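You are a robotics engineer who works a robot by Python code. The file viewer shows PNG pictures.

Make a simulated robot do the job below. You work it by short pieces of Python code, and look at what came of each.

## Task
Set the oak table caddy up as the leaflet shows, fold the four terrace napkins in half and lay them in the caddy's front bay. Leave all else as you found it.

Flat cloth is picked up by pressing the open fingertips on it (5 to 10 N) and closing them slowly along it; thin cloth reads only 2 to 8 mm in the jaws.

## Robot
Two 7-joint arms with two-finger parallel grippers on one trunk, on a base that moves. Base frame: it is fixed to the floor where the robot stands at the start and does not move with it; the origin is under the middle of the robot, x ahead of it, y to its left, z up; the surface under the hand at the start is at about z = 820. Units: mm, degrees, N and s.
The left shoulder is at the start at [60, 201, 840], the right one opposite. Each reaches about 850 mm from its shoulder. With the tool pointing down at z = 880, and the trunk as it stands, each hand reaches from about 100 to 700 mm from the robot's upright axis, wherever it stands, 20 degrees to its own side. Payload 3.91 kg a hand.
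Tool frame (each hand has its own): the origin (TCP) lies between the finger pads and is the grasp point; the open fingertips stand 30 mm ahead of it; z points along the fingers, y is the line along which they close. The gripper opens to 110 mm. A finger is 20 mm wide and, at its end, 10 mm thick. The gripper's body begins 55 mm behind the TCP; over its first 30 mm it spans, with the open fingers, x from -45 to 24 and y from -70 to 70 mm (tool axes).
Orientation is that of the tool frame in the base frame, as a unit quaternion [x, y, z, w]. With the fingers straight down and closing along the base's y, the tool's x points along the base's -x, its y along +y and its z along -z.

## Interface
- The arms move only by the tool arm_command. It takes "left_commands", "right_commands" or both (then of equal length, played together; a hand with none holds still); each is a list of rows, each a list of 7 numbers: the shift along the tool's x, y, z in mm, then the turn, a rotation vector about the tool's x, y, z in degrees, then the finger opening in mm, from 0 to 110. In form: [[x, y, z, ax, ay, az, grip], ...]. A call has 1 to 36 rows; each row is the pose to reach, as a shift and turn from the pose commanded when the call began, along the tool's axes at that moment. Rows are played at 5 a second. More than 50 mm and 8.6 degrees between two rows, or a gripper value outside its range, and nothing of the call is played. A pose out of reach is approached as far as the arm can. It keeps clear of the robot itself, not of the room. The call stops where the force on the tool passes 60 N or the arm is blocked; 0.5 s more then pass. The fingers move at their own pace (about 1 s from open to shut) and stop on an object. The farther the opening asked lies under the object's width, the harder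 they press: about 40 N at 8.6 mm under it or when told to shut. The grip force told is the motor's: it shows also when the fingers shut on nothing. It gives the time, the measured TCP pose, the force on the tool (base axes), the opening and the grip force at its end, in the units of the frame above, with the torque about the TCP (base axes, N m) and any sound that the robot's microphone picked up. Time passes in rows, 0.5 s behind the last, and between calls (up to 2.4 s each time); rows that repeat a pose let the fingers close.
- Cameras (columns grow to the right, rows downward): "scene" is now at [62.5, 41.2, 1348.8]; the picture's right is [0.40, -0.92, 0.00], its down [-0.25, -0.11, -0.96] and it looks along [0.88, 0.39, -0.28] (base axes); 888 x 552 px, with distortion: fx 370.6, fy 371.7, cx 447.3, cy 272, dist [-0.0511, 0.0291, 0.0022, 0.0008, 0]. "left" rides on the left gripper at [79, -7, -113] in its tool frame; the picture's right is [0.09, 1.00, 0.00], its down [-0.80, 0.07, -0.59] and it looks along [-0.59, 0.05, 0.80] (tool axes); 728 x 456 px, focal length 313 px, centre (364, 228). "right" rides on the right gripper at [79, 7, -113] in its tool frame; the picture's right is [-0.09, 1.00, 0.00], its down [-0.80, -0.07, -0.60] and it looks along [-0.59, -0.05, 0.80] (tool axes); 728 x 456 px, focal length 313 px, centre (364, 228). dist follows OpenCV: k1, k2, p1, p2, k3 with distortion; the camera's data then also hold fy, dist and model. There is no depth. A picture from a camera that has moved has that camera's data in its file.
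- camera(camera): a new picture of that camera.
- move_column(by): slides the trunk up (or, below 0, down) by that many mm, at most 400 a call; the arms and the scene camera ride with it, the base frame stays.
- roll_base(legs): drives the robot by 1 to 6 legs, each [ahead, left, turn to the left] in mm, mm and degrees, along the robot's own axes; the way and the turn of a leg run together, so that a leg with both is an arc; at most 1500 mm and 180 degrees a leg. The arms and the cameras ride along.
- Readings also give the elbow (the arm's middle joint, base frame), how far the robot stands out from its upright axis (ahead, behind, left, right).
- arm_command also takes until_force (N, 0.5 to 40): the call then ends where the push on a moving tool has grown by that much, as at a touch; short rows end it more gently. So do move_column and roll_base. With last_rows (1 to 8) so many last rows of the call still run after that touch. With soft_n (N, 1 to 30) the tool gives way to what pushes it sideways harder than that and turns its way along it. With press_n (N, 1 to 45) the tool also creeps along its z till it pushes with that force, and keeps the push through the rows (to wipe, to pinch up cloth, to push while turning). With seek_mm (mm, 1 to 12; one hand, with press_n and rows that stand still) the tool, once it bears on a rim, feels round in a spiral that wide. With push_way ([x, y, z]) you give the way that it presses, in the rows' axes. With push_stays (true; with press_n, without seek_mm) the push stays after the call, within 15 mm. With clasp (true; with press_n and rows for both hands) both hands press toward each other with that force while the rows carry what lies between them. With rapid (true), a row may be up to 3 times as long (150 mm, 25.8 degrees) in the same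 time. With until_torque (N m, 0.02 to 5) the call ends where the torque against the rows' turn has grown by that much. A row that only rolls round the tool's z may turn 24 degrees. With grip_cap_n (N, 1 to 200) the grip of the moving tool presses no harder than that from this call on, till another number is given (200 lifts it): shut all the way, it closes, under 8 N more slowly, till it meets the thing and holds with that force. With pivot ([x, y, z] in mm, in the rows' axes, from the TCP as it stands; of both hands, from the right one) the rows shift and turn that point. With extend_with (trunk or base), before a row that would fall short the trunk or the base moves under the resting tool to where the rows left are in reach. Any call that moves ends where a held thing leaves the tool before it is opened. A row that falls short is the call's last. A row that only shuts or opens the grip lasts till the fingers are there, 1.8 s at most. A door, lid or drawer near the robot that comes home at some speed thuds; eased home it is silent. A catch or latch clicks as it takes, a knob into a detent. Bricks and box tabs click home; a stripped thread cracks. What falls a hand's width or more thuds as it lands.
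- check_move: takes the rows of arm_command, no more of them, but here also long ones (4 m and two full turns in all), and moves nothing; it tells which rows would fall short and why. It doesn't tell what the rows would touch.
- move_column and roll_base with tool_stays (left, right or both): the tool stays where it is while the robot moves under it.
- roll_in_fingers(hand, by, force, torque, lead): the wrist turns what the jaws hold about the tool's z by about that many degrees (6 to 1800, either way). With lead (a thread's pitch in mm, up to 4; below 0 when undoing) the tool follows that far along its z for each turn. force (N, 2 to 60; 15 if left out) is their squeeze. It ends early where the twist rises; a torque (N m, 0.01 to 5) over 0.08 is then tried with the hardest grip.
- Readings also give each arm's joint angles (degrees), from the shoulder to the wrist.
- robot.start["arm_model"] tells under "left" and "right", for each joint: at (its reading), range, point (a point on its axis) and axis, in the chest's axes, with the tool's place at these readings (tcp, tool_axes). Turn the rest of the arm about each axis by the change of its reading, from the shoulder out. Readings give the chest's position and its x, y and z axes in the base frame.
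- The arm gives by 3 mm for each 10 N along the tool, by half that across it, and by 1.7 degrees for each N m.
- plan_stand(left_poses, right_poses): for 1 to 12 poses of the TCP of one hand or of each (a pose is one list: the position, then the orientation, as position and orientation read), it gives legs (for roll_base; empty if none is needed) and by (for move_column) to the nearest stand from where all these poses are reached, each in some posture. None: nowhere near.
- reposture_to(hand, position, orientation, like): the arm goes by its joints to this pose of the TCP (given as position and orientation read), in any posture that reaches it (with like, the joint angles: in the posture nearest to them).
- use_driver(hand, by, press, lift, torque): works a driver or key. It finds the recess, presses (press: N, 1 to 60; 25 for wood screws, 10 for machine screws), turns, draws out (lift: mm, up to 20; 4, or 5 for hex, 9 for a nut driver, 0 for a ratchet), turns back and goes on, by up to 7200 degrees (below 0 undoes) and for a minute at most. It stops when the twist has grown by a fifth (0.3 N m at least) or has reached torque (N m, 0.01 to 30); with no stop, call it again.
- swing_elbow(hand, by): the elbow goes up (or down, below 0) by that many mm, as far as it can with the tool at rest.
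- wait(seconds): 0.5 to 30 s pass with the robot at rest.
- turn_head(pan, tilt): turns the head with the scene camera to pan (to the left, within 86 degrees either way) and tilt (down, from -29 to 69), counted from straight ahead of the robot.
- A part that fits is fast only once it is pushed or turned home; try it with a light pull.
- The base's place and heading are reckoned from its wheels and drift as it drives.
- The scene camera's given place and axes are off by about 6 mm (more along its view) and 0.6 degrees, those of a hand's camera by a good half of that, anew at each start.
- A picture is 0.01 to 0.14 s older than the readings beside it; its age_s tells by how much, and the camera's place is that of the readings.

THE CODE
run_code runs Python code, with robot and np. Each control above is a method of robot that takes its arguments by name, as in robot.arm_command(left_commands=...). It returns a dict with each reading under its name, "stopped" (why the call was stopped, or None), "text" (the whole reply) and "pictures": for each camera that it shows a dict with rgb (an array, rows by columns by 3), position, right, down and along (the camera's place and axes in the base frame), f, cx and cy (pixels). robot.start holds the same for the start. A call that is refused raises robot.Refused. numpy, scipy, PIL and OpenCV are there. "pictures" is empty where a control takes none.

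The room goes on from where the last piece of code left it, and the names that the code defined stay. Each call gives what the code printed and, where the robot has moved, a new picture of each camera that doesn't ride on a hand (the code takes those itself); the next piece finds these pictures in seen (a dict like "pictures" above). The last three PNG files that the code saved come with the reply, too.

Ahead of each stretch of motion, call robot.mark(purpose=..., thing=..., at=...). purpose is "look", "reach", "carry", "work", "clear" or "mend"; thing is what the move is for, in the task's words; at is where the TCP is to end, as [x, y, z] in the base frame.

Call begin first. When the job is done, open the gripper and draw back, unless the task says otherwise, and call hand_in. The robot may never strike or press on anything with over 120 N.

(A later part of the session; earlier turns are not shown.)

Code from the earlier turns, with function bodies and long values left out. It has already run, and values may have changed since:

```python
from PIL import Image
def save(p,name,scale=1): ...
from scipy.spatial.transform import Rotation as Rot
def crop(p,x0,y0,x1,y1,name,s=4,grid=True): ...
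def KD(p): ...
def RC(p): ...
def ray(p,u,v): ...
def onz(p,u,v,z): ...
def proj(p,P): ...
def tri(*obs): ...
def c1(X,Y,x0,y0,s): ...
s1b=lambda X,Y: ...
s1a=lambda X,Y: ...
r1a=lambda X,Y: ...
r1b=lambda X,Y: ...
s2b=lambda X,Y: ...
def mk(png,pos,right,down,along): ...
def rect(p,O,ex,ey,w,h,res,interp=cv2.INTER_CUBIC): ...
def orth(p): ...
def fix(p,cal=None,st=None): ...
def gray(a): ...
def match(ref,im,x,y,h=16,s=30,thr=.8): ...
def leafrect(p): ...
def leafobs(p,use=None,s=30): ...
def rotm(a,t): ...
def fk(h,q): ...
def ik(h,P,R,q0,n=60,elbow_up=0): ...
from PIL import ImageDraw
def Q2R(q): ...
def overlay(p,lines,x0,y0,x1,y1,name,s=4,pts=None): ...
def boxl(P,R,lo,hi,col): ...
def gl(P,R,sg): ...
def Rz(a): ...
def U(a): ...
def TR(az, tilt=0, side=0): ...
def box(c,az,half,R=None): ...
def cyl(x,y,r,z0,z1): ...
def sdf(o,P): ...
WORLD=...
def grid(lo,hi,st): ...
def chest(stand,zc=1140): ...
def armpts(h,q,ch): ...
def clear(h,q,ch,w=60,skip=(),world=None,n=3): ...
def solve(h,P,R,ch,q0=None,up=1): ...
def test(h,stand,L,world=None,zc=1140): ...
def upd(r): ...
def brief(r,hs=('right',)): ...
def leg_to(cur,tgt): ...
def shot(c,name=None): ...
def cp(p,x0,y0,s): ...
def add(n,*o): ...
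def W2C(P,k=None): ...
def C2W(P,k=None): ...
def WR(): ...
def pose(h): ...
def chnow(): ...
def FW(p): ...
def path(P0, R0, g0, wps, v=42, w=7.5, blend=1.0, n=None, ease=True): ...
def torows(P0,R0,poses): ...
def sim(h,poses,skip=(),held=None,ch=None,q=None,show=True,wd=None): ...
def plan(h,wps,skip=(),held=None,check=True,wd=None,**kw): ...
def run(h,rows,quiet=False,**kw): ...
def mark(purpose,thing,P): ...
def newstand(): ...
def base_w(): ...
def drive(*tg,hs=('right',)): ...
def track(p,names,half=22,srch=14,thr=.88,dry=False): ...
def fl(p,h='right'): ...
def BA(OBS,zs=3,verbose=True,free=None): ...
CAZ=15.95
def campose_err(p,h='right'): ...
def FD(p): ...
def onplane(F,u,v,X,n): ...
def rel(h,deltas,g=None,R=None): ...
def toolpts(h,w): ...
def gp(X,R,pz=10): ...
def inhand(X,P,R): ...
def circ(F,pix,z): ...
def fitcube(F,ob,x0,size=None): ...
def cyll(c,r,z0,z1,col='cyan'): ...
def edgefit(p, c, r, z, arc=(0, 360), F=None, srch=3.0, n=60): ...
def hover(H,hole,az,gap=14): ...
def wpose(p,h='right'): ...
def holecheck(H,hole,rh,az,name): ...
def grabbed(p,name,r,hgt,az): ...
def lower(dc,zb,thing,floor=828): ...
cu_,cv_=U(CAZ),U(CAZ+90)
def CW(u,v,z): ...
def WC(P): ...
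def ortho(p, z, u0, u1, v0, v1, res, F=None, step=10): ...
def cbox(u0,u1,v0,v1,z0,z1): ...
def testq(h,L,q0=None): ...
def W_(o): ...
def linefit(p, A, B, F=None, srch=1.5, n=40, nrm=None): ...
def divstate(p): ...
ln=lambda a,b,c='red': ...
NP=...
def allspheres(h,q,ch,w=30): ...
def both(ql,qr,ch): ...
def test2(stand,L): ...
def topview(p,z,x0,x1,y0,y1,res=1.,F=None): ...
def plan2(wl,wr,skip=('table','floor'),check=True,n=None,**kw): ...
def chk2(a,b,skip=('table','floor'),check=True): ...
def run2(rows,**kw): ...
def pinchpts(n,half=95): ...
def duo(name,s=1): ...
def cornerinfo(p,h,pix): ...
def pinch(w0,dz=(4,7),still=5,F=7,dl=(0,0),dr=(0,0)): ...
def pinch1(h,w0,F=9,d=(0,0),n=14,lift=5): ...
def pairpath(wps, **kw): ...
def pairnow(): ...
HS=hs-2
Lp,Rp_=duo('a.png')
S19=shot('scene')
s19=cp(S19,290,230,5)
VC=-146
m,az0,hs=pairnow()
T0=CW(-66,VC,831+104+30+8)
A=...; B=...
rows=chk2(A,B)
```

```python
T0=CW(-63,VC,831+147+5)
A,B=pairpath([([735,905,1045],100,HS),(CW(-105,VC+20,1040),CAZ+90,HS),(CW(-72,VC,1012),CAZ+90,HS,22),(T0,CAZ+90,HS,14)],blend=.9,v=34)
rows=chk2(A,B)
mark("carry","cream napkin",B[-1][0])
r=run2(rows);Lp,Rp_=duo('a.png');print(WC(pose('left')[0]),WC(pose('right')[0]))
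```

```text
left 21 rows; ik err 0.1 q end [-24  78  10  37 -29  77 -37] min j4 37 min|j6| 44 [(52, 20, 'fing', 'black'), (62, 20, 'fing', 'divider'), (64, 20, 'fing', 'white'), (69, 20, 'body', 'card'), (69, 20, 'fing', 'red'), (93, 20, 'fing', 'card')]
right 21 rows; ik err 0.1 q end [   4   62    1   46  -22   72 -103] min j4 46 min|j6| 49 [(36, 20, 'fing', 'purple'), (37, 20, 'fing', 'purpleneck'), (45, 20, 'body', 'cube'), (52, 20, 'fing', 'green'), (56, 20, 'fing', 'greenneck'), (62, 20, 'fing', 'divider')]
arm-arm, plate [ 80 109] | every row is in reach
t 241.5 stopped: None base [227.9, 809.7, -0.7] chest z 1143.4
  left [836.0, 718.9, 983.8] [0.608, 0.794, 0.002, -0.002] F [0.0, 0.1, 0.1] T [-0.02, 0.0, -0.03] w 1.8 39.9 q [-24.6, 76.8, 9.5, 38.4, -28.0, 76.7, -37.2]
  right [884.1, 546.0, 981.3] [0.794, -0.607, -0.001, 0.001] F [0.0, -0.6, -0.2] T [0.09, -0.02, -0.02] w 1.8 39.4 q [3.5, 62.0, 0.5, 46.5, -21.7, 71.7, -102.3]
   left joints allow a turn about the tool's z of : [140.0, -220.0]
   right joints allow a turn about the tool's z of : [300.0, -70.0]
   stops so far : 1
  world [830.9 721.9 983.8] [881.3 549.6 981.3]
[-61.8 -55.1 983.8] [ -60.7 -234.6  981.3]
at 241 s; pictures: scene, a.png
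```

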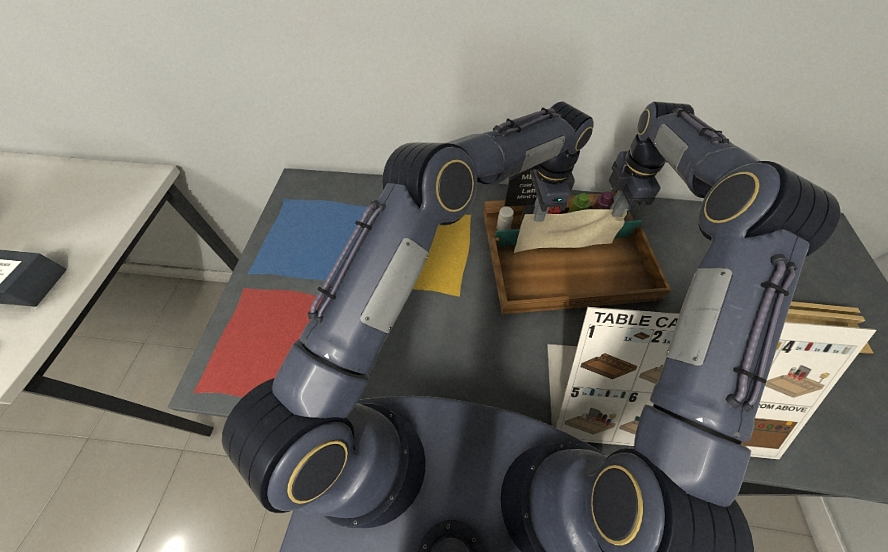

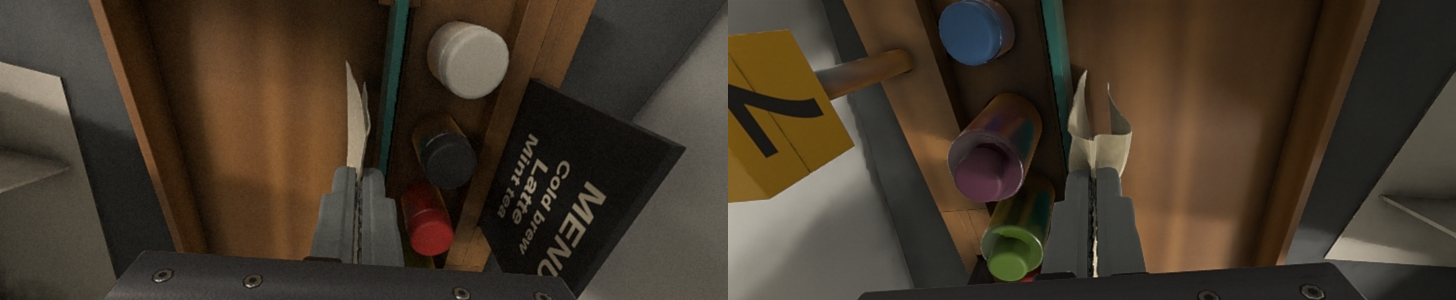

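```python
A,B=pairpath([(CW(-82,VC,831+30+97),CAZ+90,HS),(CW(-184,VC,831+30+12),CAZ+90,HS+1)],blend=.8,v=15)
rows=chk2(A,B)
mark("work","cream napkin",B[-1][0])
r=run2(rows);Lp,Rp_=duo('a.png');print(WC(pose('left')[0]),WC(pose('right')[0]));S20=shot('scene');crop(S20,470,190,690,330,'c.png',5)
```

```text
left 13 rows; ik err 0.1 q end [-29  75   6  70 -31  50 -20] min j4 40 min|j6| 50 [(15, 12, 'fing', 'wf'), (43, 2, 'fing', 'divider'), (50, 0, 'fing', 'black'), (53, 12, 'body', 'wf'), (63, 0, 'fing', 'white'), (68, 0, 'body', 'card')]
right 13 rows; ik err 0.2 q end [ 10  54  -3  83 -26  42 -99] min j4 48 min|j6| 42 [(15, 12, 'fing', 'wf'), (34, 0, 'fing', 'purple'), (39, 0, 'fing', 'purpleneck'), (42, 2, 'fing', 'divider'), (43, 0, 'body', 'cube'), (50, 0, 'fing', 'green')]
arm-arm, plate [ 79 234] | every row is in reach
t 244.5 stopped: None base [227.9, 809.8, -0.7] chest z 1142.5
  left [718.5, 686.1, 872.6] [0.605, 0.796, -0.001, 0.0] F [0.3, 0.3, 0.4] T [-0.04, 0.02, -0.02] w 1.8 40.1 q [-28.7, 75.6, 7.4, 69.3, -31.9, 50.8, -18.7]
  right [765.3, 511.4, 874.0] [0.794, -0.607, -0.002, 0.001] F [-0.2, -0.4, 0.7] T [0.11, -0.04, -0.02] w 1.8 39.8 q [10.4, 53.9, -3.1, 82.8, -26.1, 42.1, -98.8]
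   left joints allow a turn about the tool's z of : [170.0, -240.0]
   right joints allow a turn about the tool's z of : [320.0, -90.0]
   stops so far : 1
  world [713.9 687.5 872.6] [763.  513.4 874. ]
[-183.8  -56.   872.6] [-184.4 -236.9  874. ]
at 245 s; pictures: scene, a.png, c.png
```

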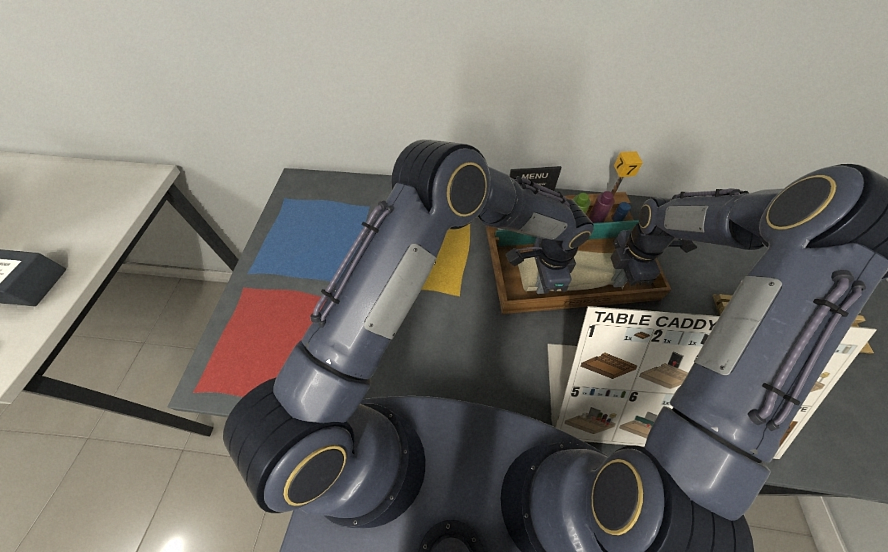

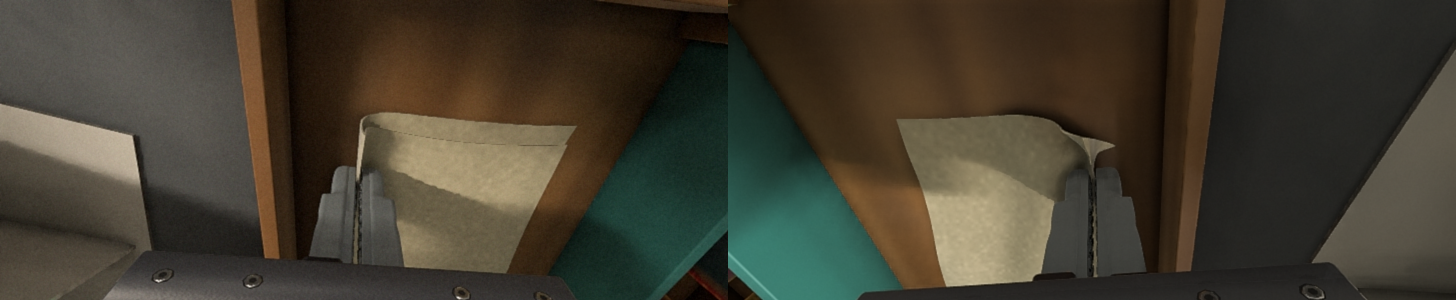

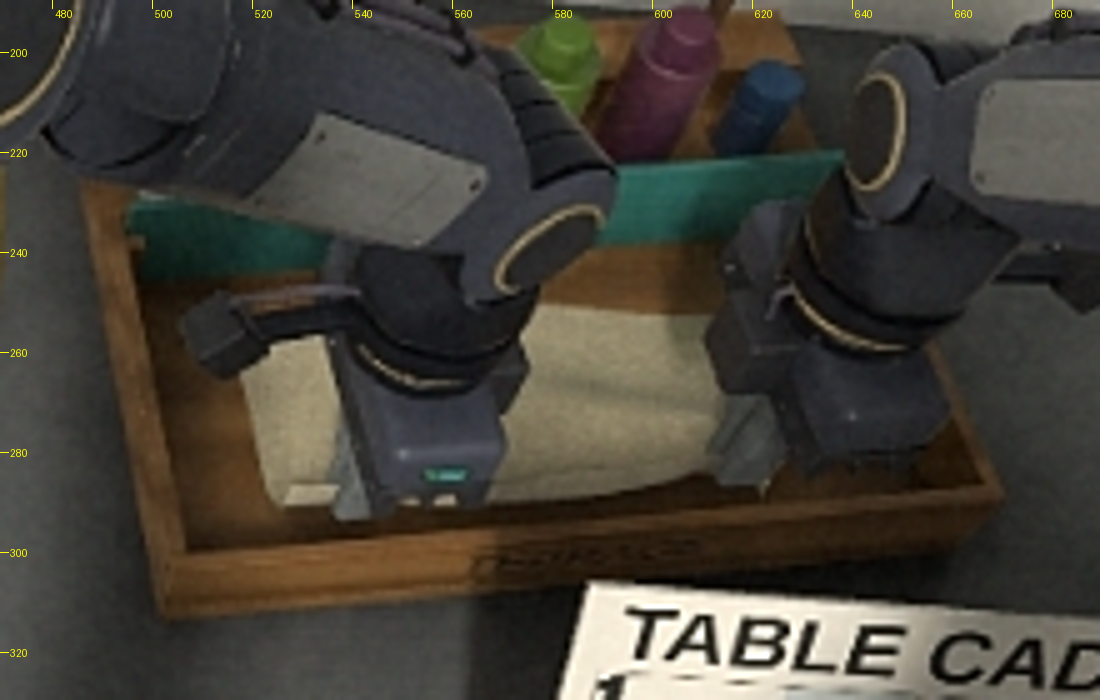

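```python
def release(du=-4):
    out=[]
    for h in('left','right'):
        P,R=pose(h);ps=[(P+cu_*du/2,R,12.),(P+cu_*du,R,22.),(P+cu_*du+[0,0,4],R,22.),(P+cu_*du+[0,0,14],R,22.),(P+cu_*(du-1)+[0,0,32],R,22.),(P+cu_*(du-1)+[0,0,58],R,24.),(P+cu_*(du+4)+[0,0,85],R,36.)];out.append(ps)
    return chk2(*out)
rows=release()
mark("clear","cream napkin",pose('right')[0]+[0,0,85])
r=run2(rows);Lp,Rp_=duo('a.png')
def bayview(ps,z,name,res=.4):
    Image.fromarray(np.vstack([ortho(p,z,-230,-35,-345,45,res,F=FW(p),step=20) for p in ps])).save(name)
S21=shot('scene');bayview([Lp,Rp_],834,'b.png')
```

```text
left 7 rows; ik err 0.1 q end [-30  67  10  70 -30  59 -20] min j4 70 min|j6| 50 [(5, 1, 'fing', 'wf'), (51, 1, 'body', 'wf'), (78, 0, 'fing', 'wl'), (80, 0, 'wrist', 'wf'), (81, 0, 'body', 'wl'), (86, 0, 'body', 'divider')]
right 7 rows; ik err 0.1 q end [   8   44   -1   83  -24   52 -100] min j4 83 min|j6| 42 [(5, 1, 'fing', 'wf'), (52, 1, 'body', 'wf'), (81, 0, 'wrist', 'wf'), (83, 1, 'fore', 'leaflet'), (85, 0, 'fing', 'wr'), (86, 4, 'body', 'strut')]
arm-arm, plate [ 84 230] | every row is in reach
t 246.6 stopped: None base [227.9, 809.7, -0.7] chest z 1142.5
  left [718.3, 686.7, 957.3] [0.605, 0.796, -0.001, -0.002] F [0.1, 0.3, 0.3] T [-0.03, 0.02, 0.0] w 35.8 0.0 q [-30.3, 66.4, 9.5, 70.4, -29.4, 59.3, -20.0]
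  right [764.7, 510.9, 958.4] [0.794, -0.607, 0.001, -0.003] F [-0.3, -0.5, -0.1] T [0.08, -0.06, 0.0] w 35.8 0.0 q [8.5, 43.8, -1.0, 84.2, -24.6, 51.0, -99.8]
   left joints allow a turn about the tool's z of : [170.0, -240.0]
   right joints allow a turn about the tool's z of : [320.0, -90.0]
   stops so far : 1
  world [713.7 688.1 957.3] [762.4 512.9 958.4]
at 247 s; pictures: scene, a.png, b.png
```

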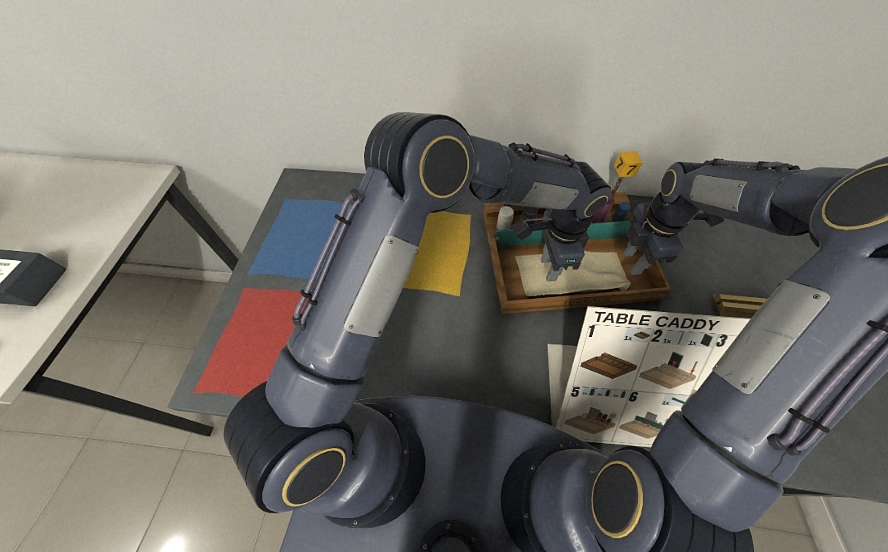

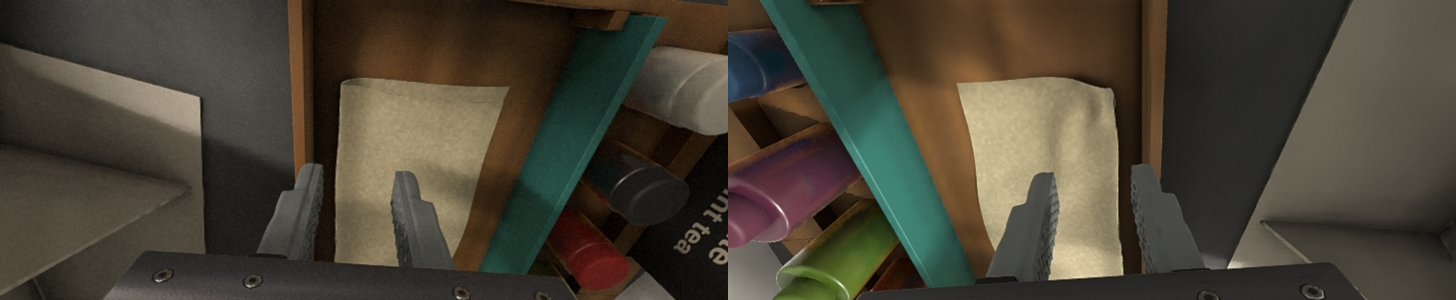

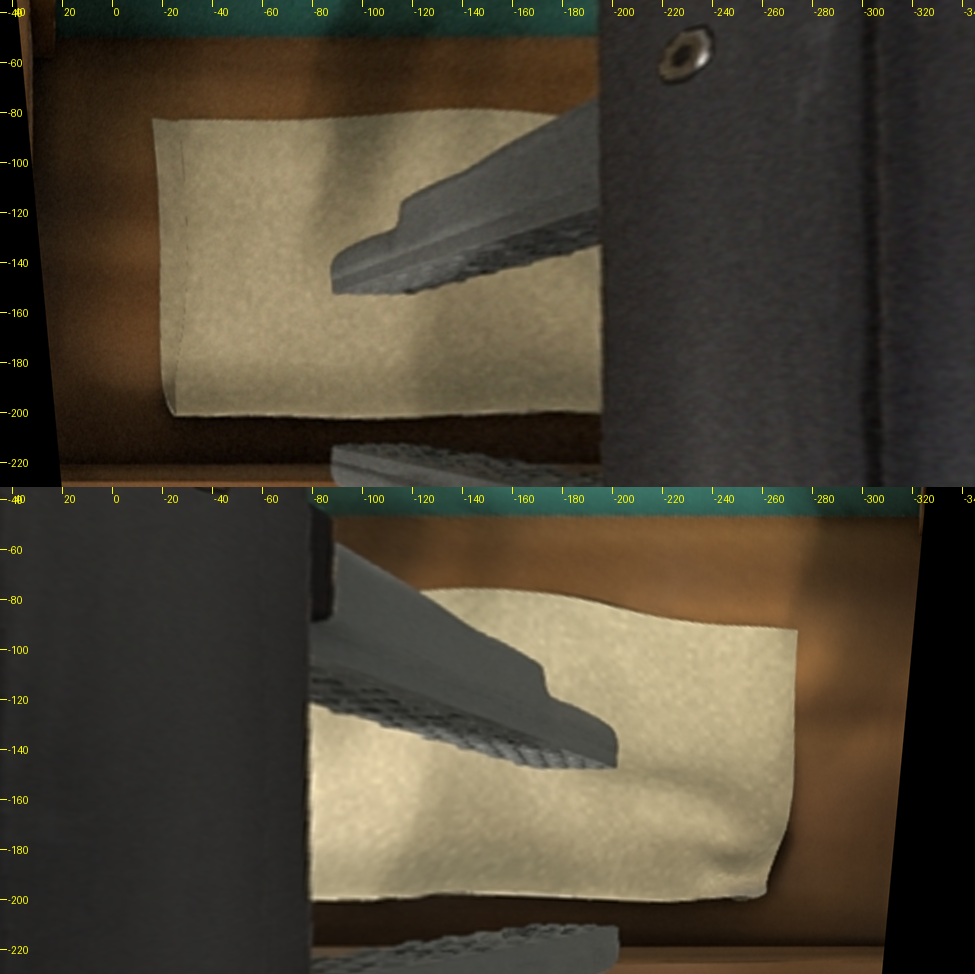

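```python
def pinchpts(n,half=95):
    c=np.array(NP[n]);a=(c[0]+c[3])/2;b=(c[1]+c[2])/2;m=(a+b)/2+[-.5,0,0];m[2]=821;d=(b-a)/np.linalg.norm(b-a);d[2]=0;return m+d*half,m-d*half,np.degrees(np.arctan2(d[1],d[0]))
def goto_napkin(n,via,W=48.):
    a,b,az=pinchpts(n);m=(a+b)/2
    A,B=pairpath(via+[(m+[0,-6,95],az,95),(m+[0,0,41],az,95,18)],blend=.8,v=42)
    A=[(P,R,W) for P,R,_ in A];B=[(P,R,W) for P,R,_ in B]
    return chk2(A,B),b
rows,b=goto_napkin('yellow',[([745,700,985],104,92),([785,950,975],96,95)])
mark("reach","yellow napkin",b+[0,0,31])
r=run2(rows);Lp,Rp_=duo('a.png')
```

```text
left 15 rows; ik err 0.2 q end [ 17  58   8  76 -37  47 -74] min j4 73 min|j6| 47 [(61, 0, 'fing', 'wf'), (74, 1, 'fing', 'wl'), (85, 3, 'fing', 'divider'), (92, 14, 'body', 'table'), (96, 3, 'fing', 'postl'), (104, 0, 'body', 'leaflet')]
right 15 rows; ik err 0.2 q end [-27  85  -1  46 -20  60 -55] min j4 46 min|j6| 51 [(49, 7, 'fing', 'white'), (54, 8, 'fing', 'divider'), (62, 0, 'fing', 'wf'), (63, 9, 'fing', 'wl'), (67, 14, 'upper', 'leaflet'), (69, 9, 'fing', 'postl')]
arm-arm, plate [ 86 244] | every row is in reach
t 250.8 stopped: None base [227.9, 809.7, -0.7] chest z 1143.0
  left [797.4, 1091.0, 860.2] [0.691, 0.722, -0.001, 0.005] F [-0.1, 0.0, 0.3] T [0.01, -0.01, -0.01] w 47.8 0.1 q [16.5, 58.4, 6.9, 76.5, -35.8, 46.0, -74.5]
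  right [803.6, 902.4, 861.0] [0.722, -0.691, -0.002, 0.003] F [-0.1, -0.6, -0.1] T [0.09, -0.01, 0.0] w 47.8 0.0 q [-27.2, 84.5, -1.1, 47.0, -19.2, 59.6, -54.8]
   left joints allow a turn about the tool's z of : [110.0, -300.0]
   right joints allow a turn about the tool's z of : [250.0, -130.0]
   stops so far : 1
  world [ 787.3 1093.4  860.2] [796.1 904.9 861. ]
at 251 s; pictures: scene, a.png
```

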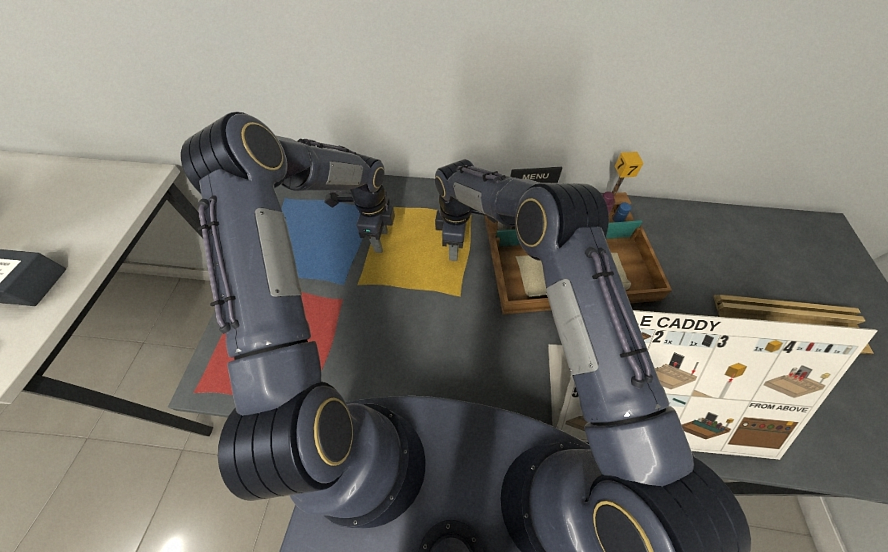

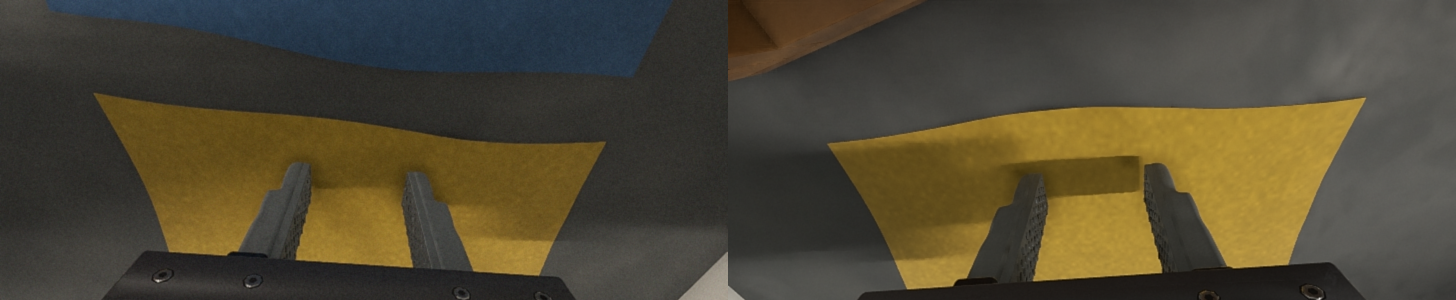

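```python
def cornerinfo(p,h,pix):
    P,R=wpose(p,h);X=[inhand(onz(FW(p),u,v,822),P,R) for u,v in pix];m=(X[0][1]+X[1][1])/2;print(h,'corners in tool',X[0][:2],X[1][:2],'mid y %.1f'%m);return m
yl=cornerinfo(Lp,'left',[(93,93),(606,142)]);yr=cornerinfo(Rp_,'right',[(828-728,143),(1366-728,97)])
def pinch(w0,yl,yr,F=9,n=14):
    rr=[]
    for h,y in(('left',yl),('right',yr)):
        p=shot(h);P,R=wpose(p,h);az=np.degrees(np.arctan2(-R[1,0],-R[0,0]));t=Rot.from_matrix(R.T@TR(az)).as_rotvec(degrees=True);z=P[2]-853.5;print(h,'level by',np.round(t*100),'down',round(z,1))
        f=lambda zz,g:[0.,float(y),float(zz),*map(float,t),float(g)]
        rr.append([f(z*.6,w0)]+[f(z,w0)]*6+[f(z,g) for g in np.linspace(w0,0,n+1)[1:]]+[f(z,0)]*2)
    return run2(rr,press_n=F)
mark("work","yellow napkin",b+[0,0,30])
r=pinch(48.,yl,yr)
Lp,Rp_=duo('a.png')
```

```text
left corners in tool [  34.1 -125. ] [ 31.9 122.6] mid y -1.2
right corners in tool [  30.4 -125.4] [ 28.1 124.6] mid y -0.4
left level by [30. 34.  0.] down 6.5
right level by [33. -5. -0.] down 7.4
t 255.5 stopped: stopped in row 18 (left hand): the held thing left the tool; the commanded pose is now the measured one base [227.9, 809.8, -0.7] chest z 1142.7
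  left [796.9, 1090.9, 851.4] [0.692, 0.722, 0.001, 0.001] F [0.3, 0.8, 1.2] T [-0.01, 0.03, 0.0] w 9.4 0.1 q [16.2, 59.5, 6.3, 76.0, -36.2, 45.6, -74.0]
  right [804.2, 902.5, 851.9] [0.724, -0.69, 0.002, 0.002] F [0.0, -0.4, 0.2] T [0.06, -0.04, 0.0] w 10.2 0.1 q [-27.2, 85.5, -1.4, 46.6, -19.6, 58.8, -54.7]
   left_mean force : [-1.05, -0.01, 9.5]
   right_mean force : [-1.63, -1.18, 9.55]
   left joints allow a turn about the tool's z of : [110.0, -300.0]
   right joints allow a turn about the tool's z of : [250.0, -130.0]
   stops so far : 1
   stopped in row 18 (left hand) : the held thing left the tool; the commanded pose is now the measured one
  world [ 786.8 1093.3  851.4] [796.7 905.  851.9]
at 255 s; pictures: scene, a.png
```

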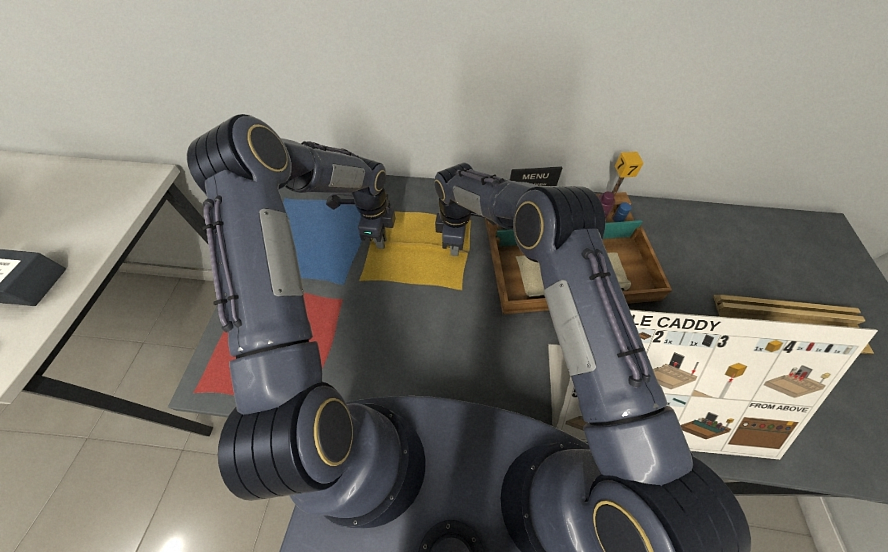

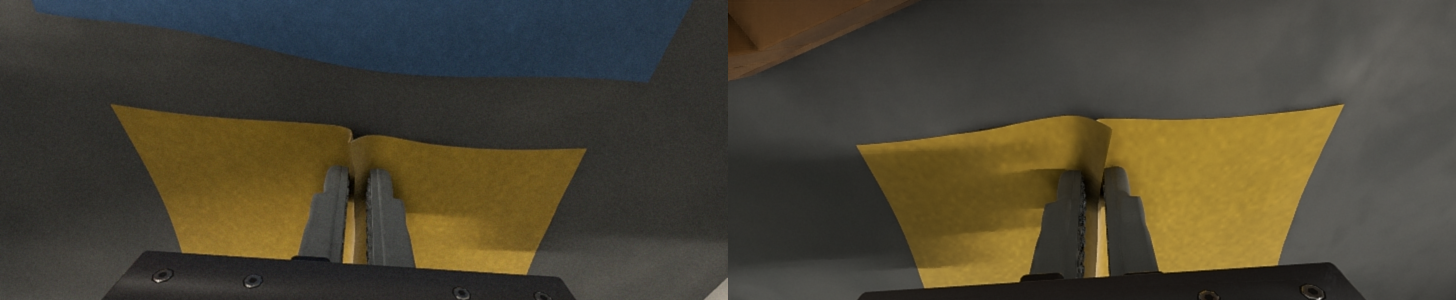

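```python
rows=[[0,0,.5,0,0,0,g] for g in (6.,3.,0.,0.)]
r=run2((rows,rows),press_n=6)
Lp,Rp_=duo('a.png')
def autocorners(p,h,name):
    P,R=wpose(p,h);O_=P+R@[70,-140,0];O_[2]=822
    im=Image.fromarray(rect(FW(p),O_,R[:,1]*[1,1,0],-R[:,0]*[1,1,0],280,110,.25)[0]);d=ImageDraw.Draw(im)
    for y in range(-120,130,10): d.line([(y+140)*4,0,(y+140)*4,10],fill='white');d.text(((y+140)*4+2,10),str(y),fill='white')
    return np.array(im)
Image.fromarray(np.vstack([autocorners(Lp,'left',''),autocorners(Rp_,'right','')])).save('b.png')
```

```text
t 257.7 stopped: None base [227.9, 809.7, -0.7] chest z 1143.1
  left [797.3, 1091.0, 851.3] [0.692, 0.722, 0.0, 0.001] F [-1.2, 0.6, 7.7] T [0.04, 0.06, 0.02] w 1.8 39.8 q [16.3, 59.8, 6.4, 75.6, -36.1, 45.7, -74.2]
  right [804.1, 902.8, 851.7] [0.724, -0.69, 0.002, 0.002] F [-1.3, -0.7, 5.8] T [0.04, -0.01, 0.0] w 1.8 40.0 q [-27.1, 85.8, -1.4, 46.1, -19.6, 58.9, -54.8]
   left_mean force : [0.1, -0.67, 5.81]
   right_mean force : [-1.55, -0.58, 6.04]
   left joints allow a turn about the tool's z of : [110.0, -300.0]
   right joints allow a turn about the tool's z of : [250.0, -130.0]
   stops so far : 1
  world [ 787.2 1093.4  851.3] [796.6 905.3 851.7]
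at 258 s; pictures: scene, a.png, b.png
```

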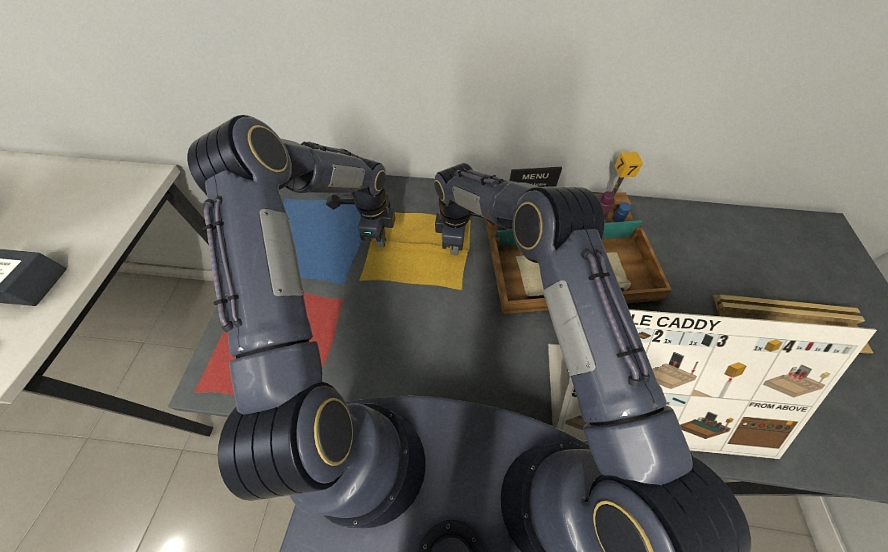

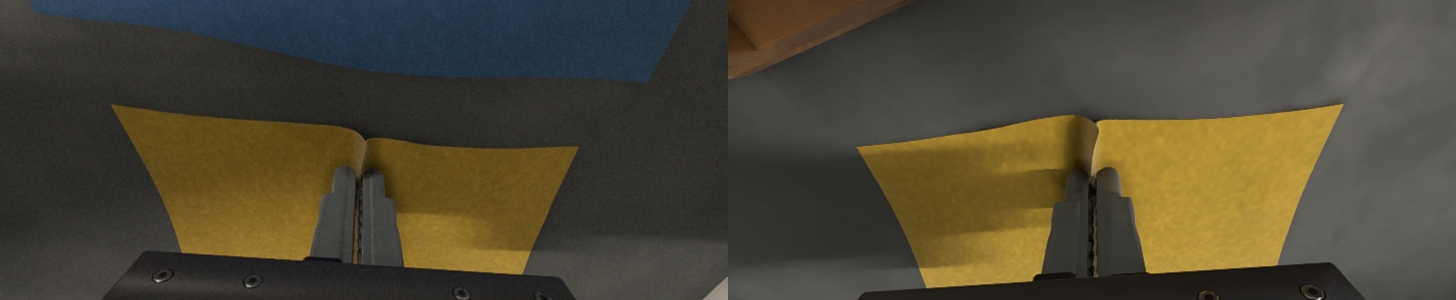

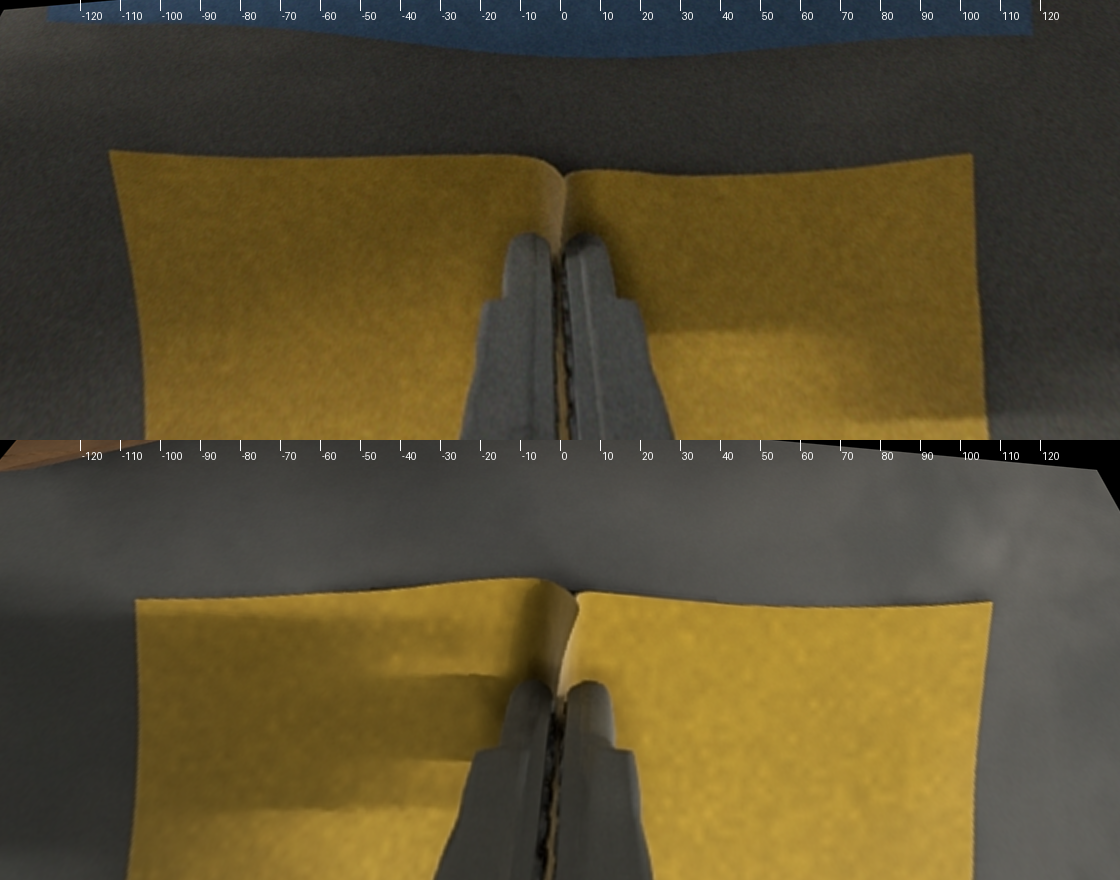

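```python
def carry(stack,via,thing):
    global HS
    m,az0,hs=pairnow();HS=hs-1.5
    T0=CW(-64,VC,831+stack+147+4)
    A,B=pairpath([(m+[0,0,105],az0,HS,17)]+[(np.array(w[0],float),w[1],HS) for w in via]+[(CW(-105,VC+20,1042),CAZ+90,HS),(CW(-72,VC,1015+stack),CAZ+90,HS,22),(T0,CAZ+90,HS,14)],blend=.9,v=36)
    rows=chk2(A,B);mark("carry",thing,B[-1][0]);return rows
m,_,_=pairnow()
rows=carry(4,[(m+[-25,-25,190],96)],"yellow napkin")
r=run2(rows);Lp,Rp_=duo('a.png');print(WC(pose('left')[0]),WC(pose('right')[0]))
```

```text
left 25 rows; ik err 0.1 q end [-24  77  11  39 -29  77 -37] min j4 39 min|j6| 47 [(55, 24, 'fing', 'black'), (65, 24, 'fing', 'divider'), (66, 24, 'fing', 'white'), (71, 24, 'body', 'card'), (73, 24, 'fing', 'red'), (89, 0, 'body', 'table')]
right 25 rows; ik err 0.1 q end [   4   62    0   46  -22   72 -103] min j4 46 min|j6| 60 [(38, 24, 'fing', 'purple'), (38, 24, 'fing', 'purpleneck'), (47, 24, 'body', 'cube'), (55, 24, 'fing', 'green'), (59, 24, 'fing', 'greenneck'), (65, 24, 'fing', 'divider')]
arm-arm, plate [ 85 315] | every row is in reach
t 263.9 stopped: None base [227.9, 809.7, -0.7] chest z 1143.0
  left [833.0, 720.0, 981.5] [0.609, 0.793, 0.004, -0.001] F [0.0, 0.4, 0.0] T [-0.04, 0.0, -0.03] w 1.8 39.9 q [-24.6, 75.9, 9.2, 40.6, -28.1, 75.3, -36.6]
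  right [881.2, 540.8, 981.3] [0.794, -0.607, -0.001, -0.003] F [0.0, -0.5, 0.0] T [0.09, -0.01, -0.03] w 1.8 40.0 q [4.5, 60.9, 1.7, 48.0, -22.5, 70.8, -102.4]
   left joints allow a turn about the tool's z of : [140.0, -220.0]
   right joints allow a turn about the tool's z of : [300.0, -80.0]
   stops so far : 1
  world [827.9 722.9 981.5] [878.5 544.4 981.3]
[-64.4 -53.3 981.5] [ -64.8 -238.8  981.3]
at 265 s; pictures: scene, a.png
```

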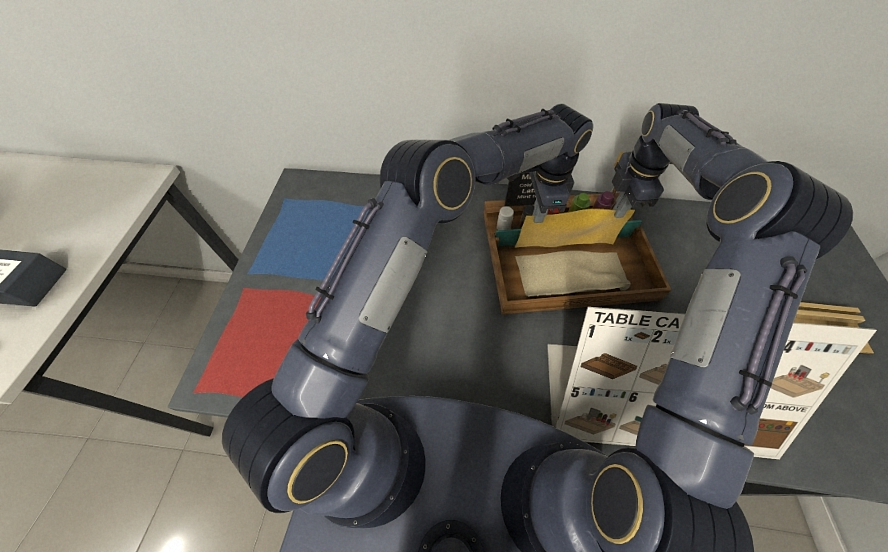

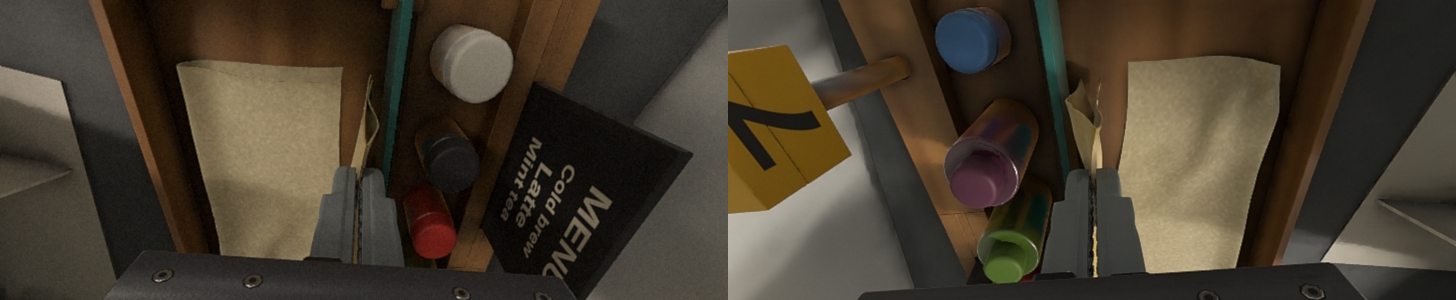

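```python
def lay(stack,thing,uend=-183):
    A,B=pairpath([(CW(-83,VC,831+30+97+stack*.5),CAZ+90,HS),(CW(uend,VC,831+30+12+stack),CAZ+90,HS+1)],blend=.8,v=15)
    rows=chk2(A,B);mark("work",thing,B[-1][0]);return run2(rows)
r=lay(4,"yellow napkin");Lp,Rp_=duo('a.png')
```

```text
left 13 rows; ik err 0.1 q end [-29  75   6  70 -31  50 -20] min j4 42 min|j6| 50 [(16, 12, 'fing', 'wf'), (45, 2, 'fing', 'divider'), (51, 0, 'fing', 'black'), (57, 12, 'body', 'wf'), (62, 0, 'fing', 'white'), (69, 0, 'body', 'card')]
right 13 rows; ik err 0.2 q end [ 11  54  -2  82 -27  43 -99] min j4 49 min|j6| 43 [(16, 12, 'fing', 'wf'), (37, 0, 'fing', 'purple'), (42, 0, 'fing', 'purpleneck'), (45, 2, 'fing', 'divider'), (46, 0, 'body', 'cube'), (55, 0, 'fing', 'green')]
arm-arm, plate [ 86 234] | every row is in reach
t 267.6 stopped: None base [227.9, 809.7, -0.7] chest z 1143.5
  left [718.1, 689.3, 877.6] [0.605, 0.796, -0.002, 0.0] F [0.1, 0.2, 0.4] T [-0.03, 0.01, -0.03] w 1.8 40.1 q [-28.5, 74.7, 7.4, 70.2, -31.7, 50.7, -19.0]
  right [767.1, 509.3, 877.5] [0.794, -0.607, 0.0, 0.003] F [0.2, -0.5, 0.3] T [0.09, -0.01, -0.03] w 1.8 40.2 q [10.9, 53.7, -2.2, 82.4, -27.1, 42.8, -98.3]
   left joints allow a turn about the tool's z of : [170.0, -240.0]
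   right joints allow a turn about the tool's z of : [320.0, -90.0]
   stops so far : 1
  world [713.4 690.7 877.6] [764.9 511.3 877.5]
at 268 s; pictures: scene, a.png
```

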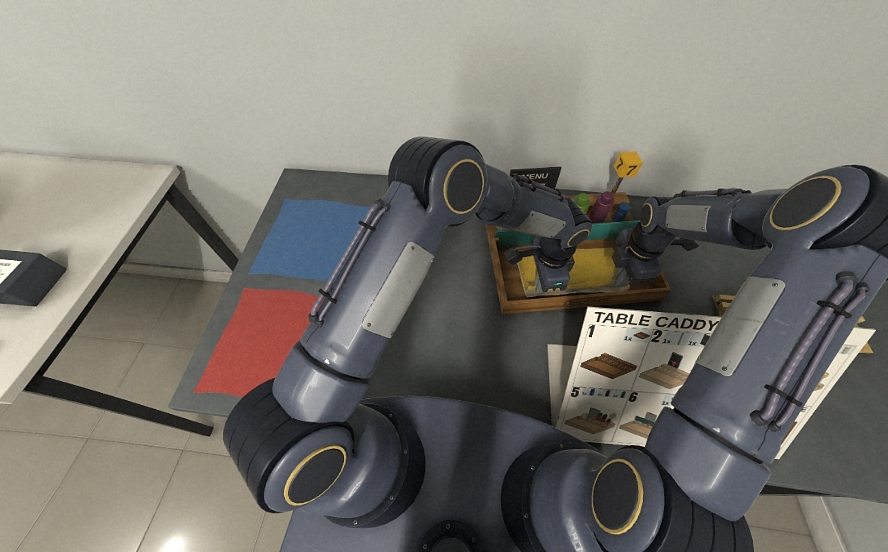

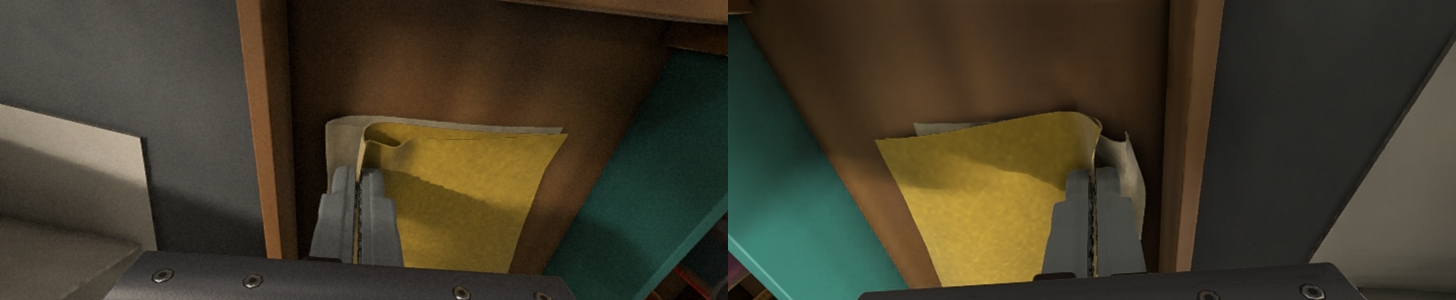

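```python
import inspect
rows=release(); P=(pose('right')[0]+[0,0,85]); mark("clear","yellow napkin",P); run2(rows)
Lp,Rp_=duo('a.png'); bayview([Lp,Rp_],838,'b.png')
```

```text
left 7 rows; ik err 0.1 q end [-30  66  10  71 -29  59 -20] min j4 70 min|j6| 50 [(6, 1, 'fing', 'wf'), (56, 1, 'body', 'wf'), (75, 0, 'fing', 'wl'), (82, 0, 'body', 'wl'), (85, 0, 'wrist', 'wf'), (88, 0, 'body', 'divider')]
right 7 rows; ik err 0.1 q end [  8  44  -1  83 -25  52 -99] min j4 83 min|j6| 42 [(6, 1, 'fing', 'wf'), (56, 1, 'body', 'wf'), (83, 0, 'fing', 'wr'), (85, 0, 'wrist', 'wf'), (85, 1, 'fore', 'leaflet'), (87, 4, 'body', 'strut')]
arm-arm, plate [ 89 230] | every row is in reach
t 269.6 stopped: None base [227.9, 809.7, -0.7] chest z 1142.4
  left [718.3, 688.4, 963.4] [0.605, 0.796, -0.002, -0.002] F [-0.1, 0.1, 0.1] T [-0.01, 0.0, -0.01] w 35.8 0.2 q [-30.2, 65.7, 9.6, 70.6, -29.1, 59.9, -20.3]
  right [766.8, 508.9, 962.7] [0.794, -0.608, 0.0, 0.0] F [-0.2, -0.6, -0.1] T [0.09, -0.04, 0.0] w 35.8 0.0 q [8.0, 43.7, -1.7, 83.4, -24.0, 51.9, -100.4]
   left joints allow a turn about the tool's z of : [170.0, -240.0]
   right joints allow a turn about the tool's z of : [320.0, -90.0]
   stops so far : 1
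  world [713.6 689.8 963.4] [764.6 510.9 962.7]
at 270 s; pictures: scene, a.png, b.png
```

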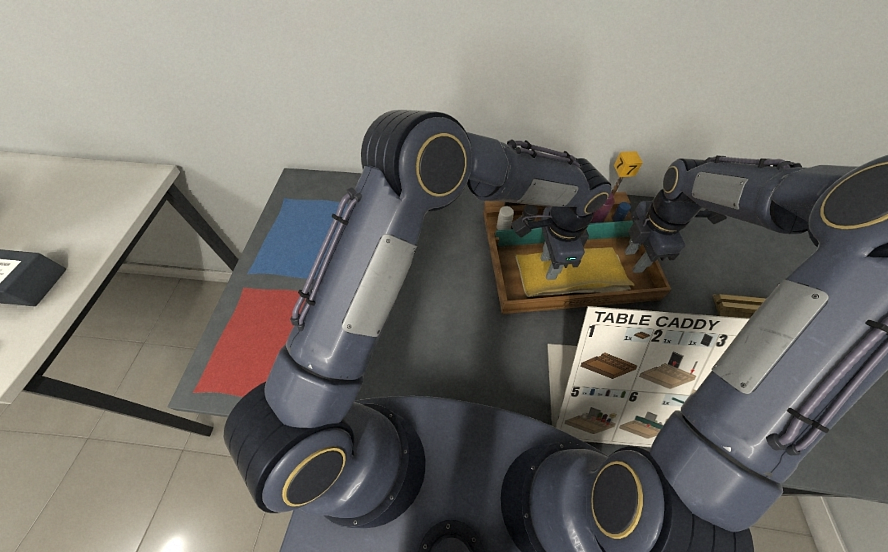

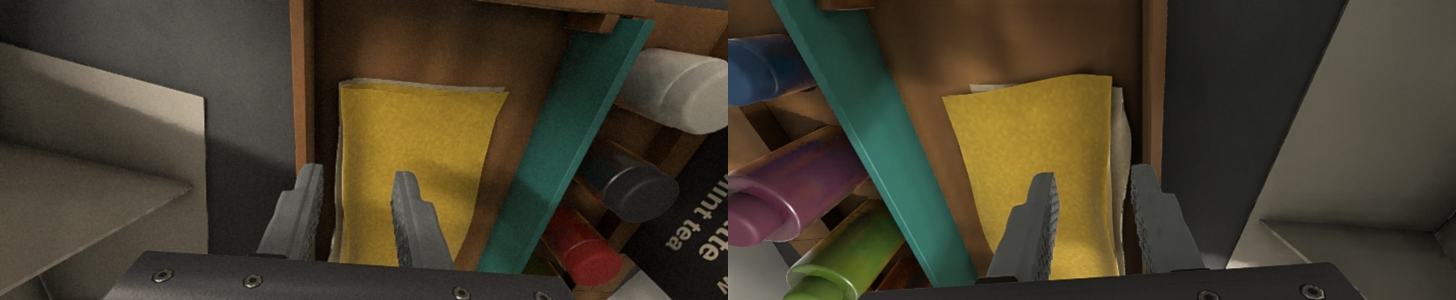

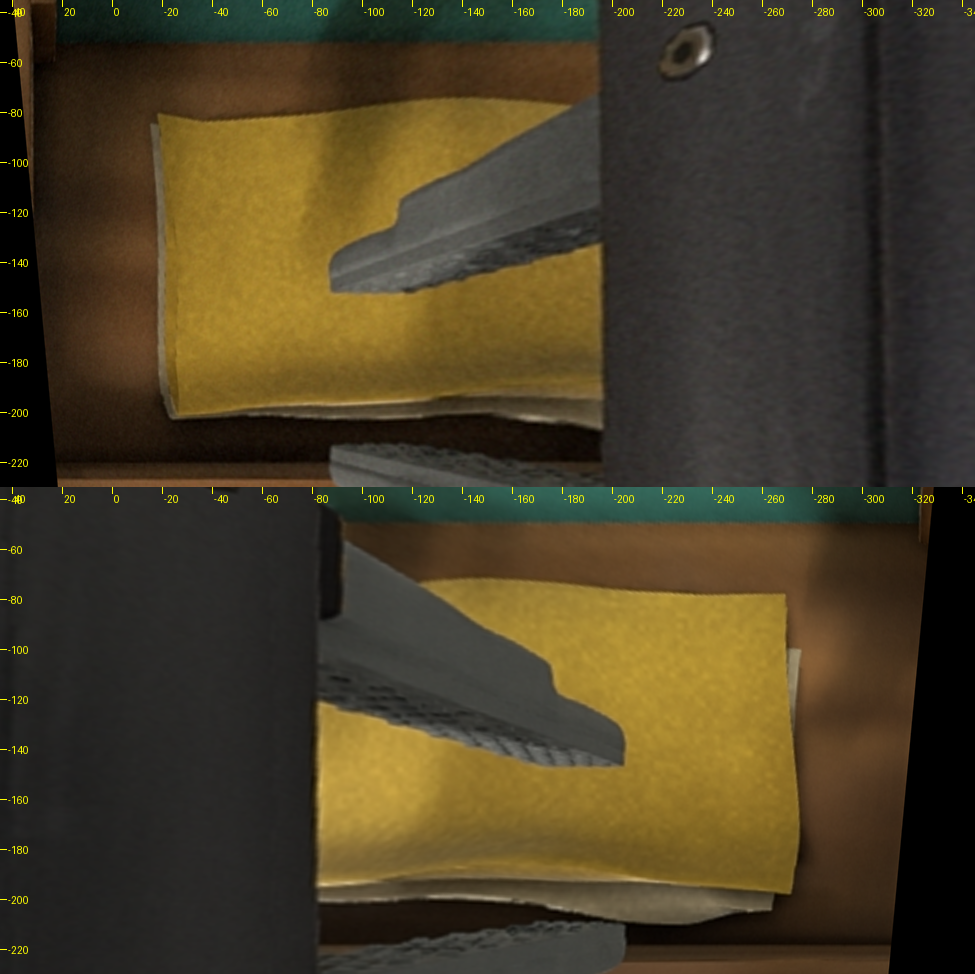

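```python
rows,b=goto_napkin('red',[([745,720,995],104,92),([580,1050,990],96,95)])
print(len(rows[0]),b,pinchpts('red'))
print([ (k if not isinstance(WORLD,dict) else k) for k in WORLD])
```

```text
left 22 rows; ik err 0.1 q end [  62   34    1  104  -22   26 -130] min j4 74 min|j6| 26 [(67, 0, 'fing', 'wf'), (80, 1, 'fing', 'wl'), (92, 21, 'body', 'table'), (99, 2, 'fing', 'divider'), (104, 0, 'body', 'leaflet'), (107, 1, 'fing', 'postl')]
right 22 rows; ik err 0.2 q end [-67  94   4  45 -13  60 -17] min j4 45 min|j6| 50 [(66, 0, 'fing', 'wf'), (91, 6, 'fing', 'wl'), (92, 21, 'body', 'table'), (102, 2, 'fing', 'divider'), (103, 6, 'body', 'leaflet'), (107, 0, 'body', 'strut')]
arm-arm, plate [49 70] | every row is in reach
22 [ 486.8 1161.7  821. ] (array([ 476.7, 1351.4,  821. ]), array([ 486.8, 1161.7,  821. ]), np.float64(93.05899079020857))
['table', 'leaflet', 'tier', 'rack', 'wall', 'card', 'rod', 'cube', 'red', 'black', 'floor', 'row', 'wl', 'wr', 'wf', 'postl', 'postr', 'block', 'rails', 'rail2', 'white', 'blue', 'purple', 'purpleneck', 'green', 'greenneck', 'divider', 'foot', 'strut']
at 270 s; pictures: scene
```

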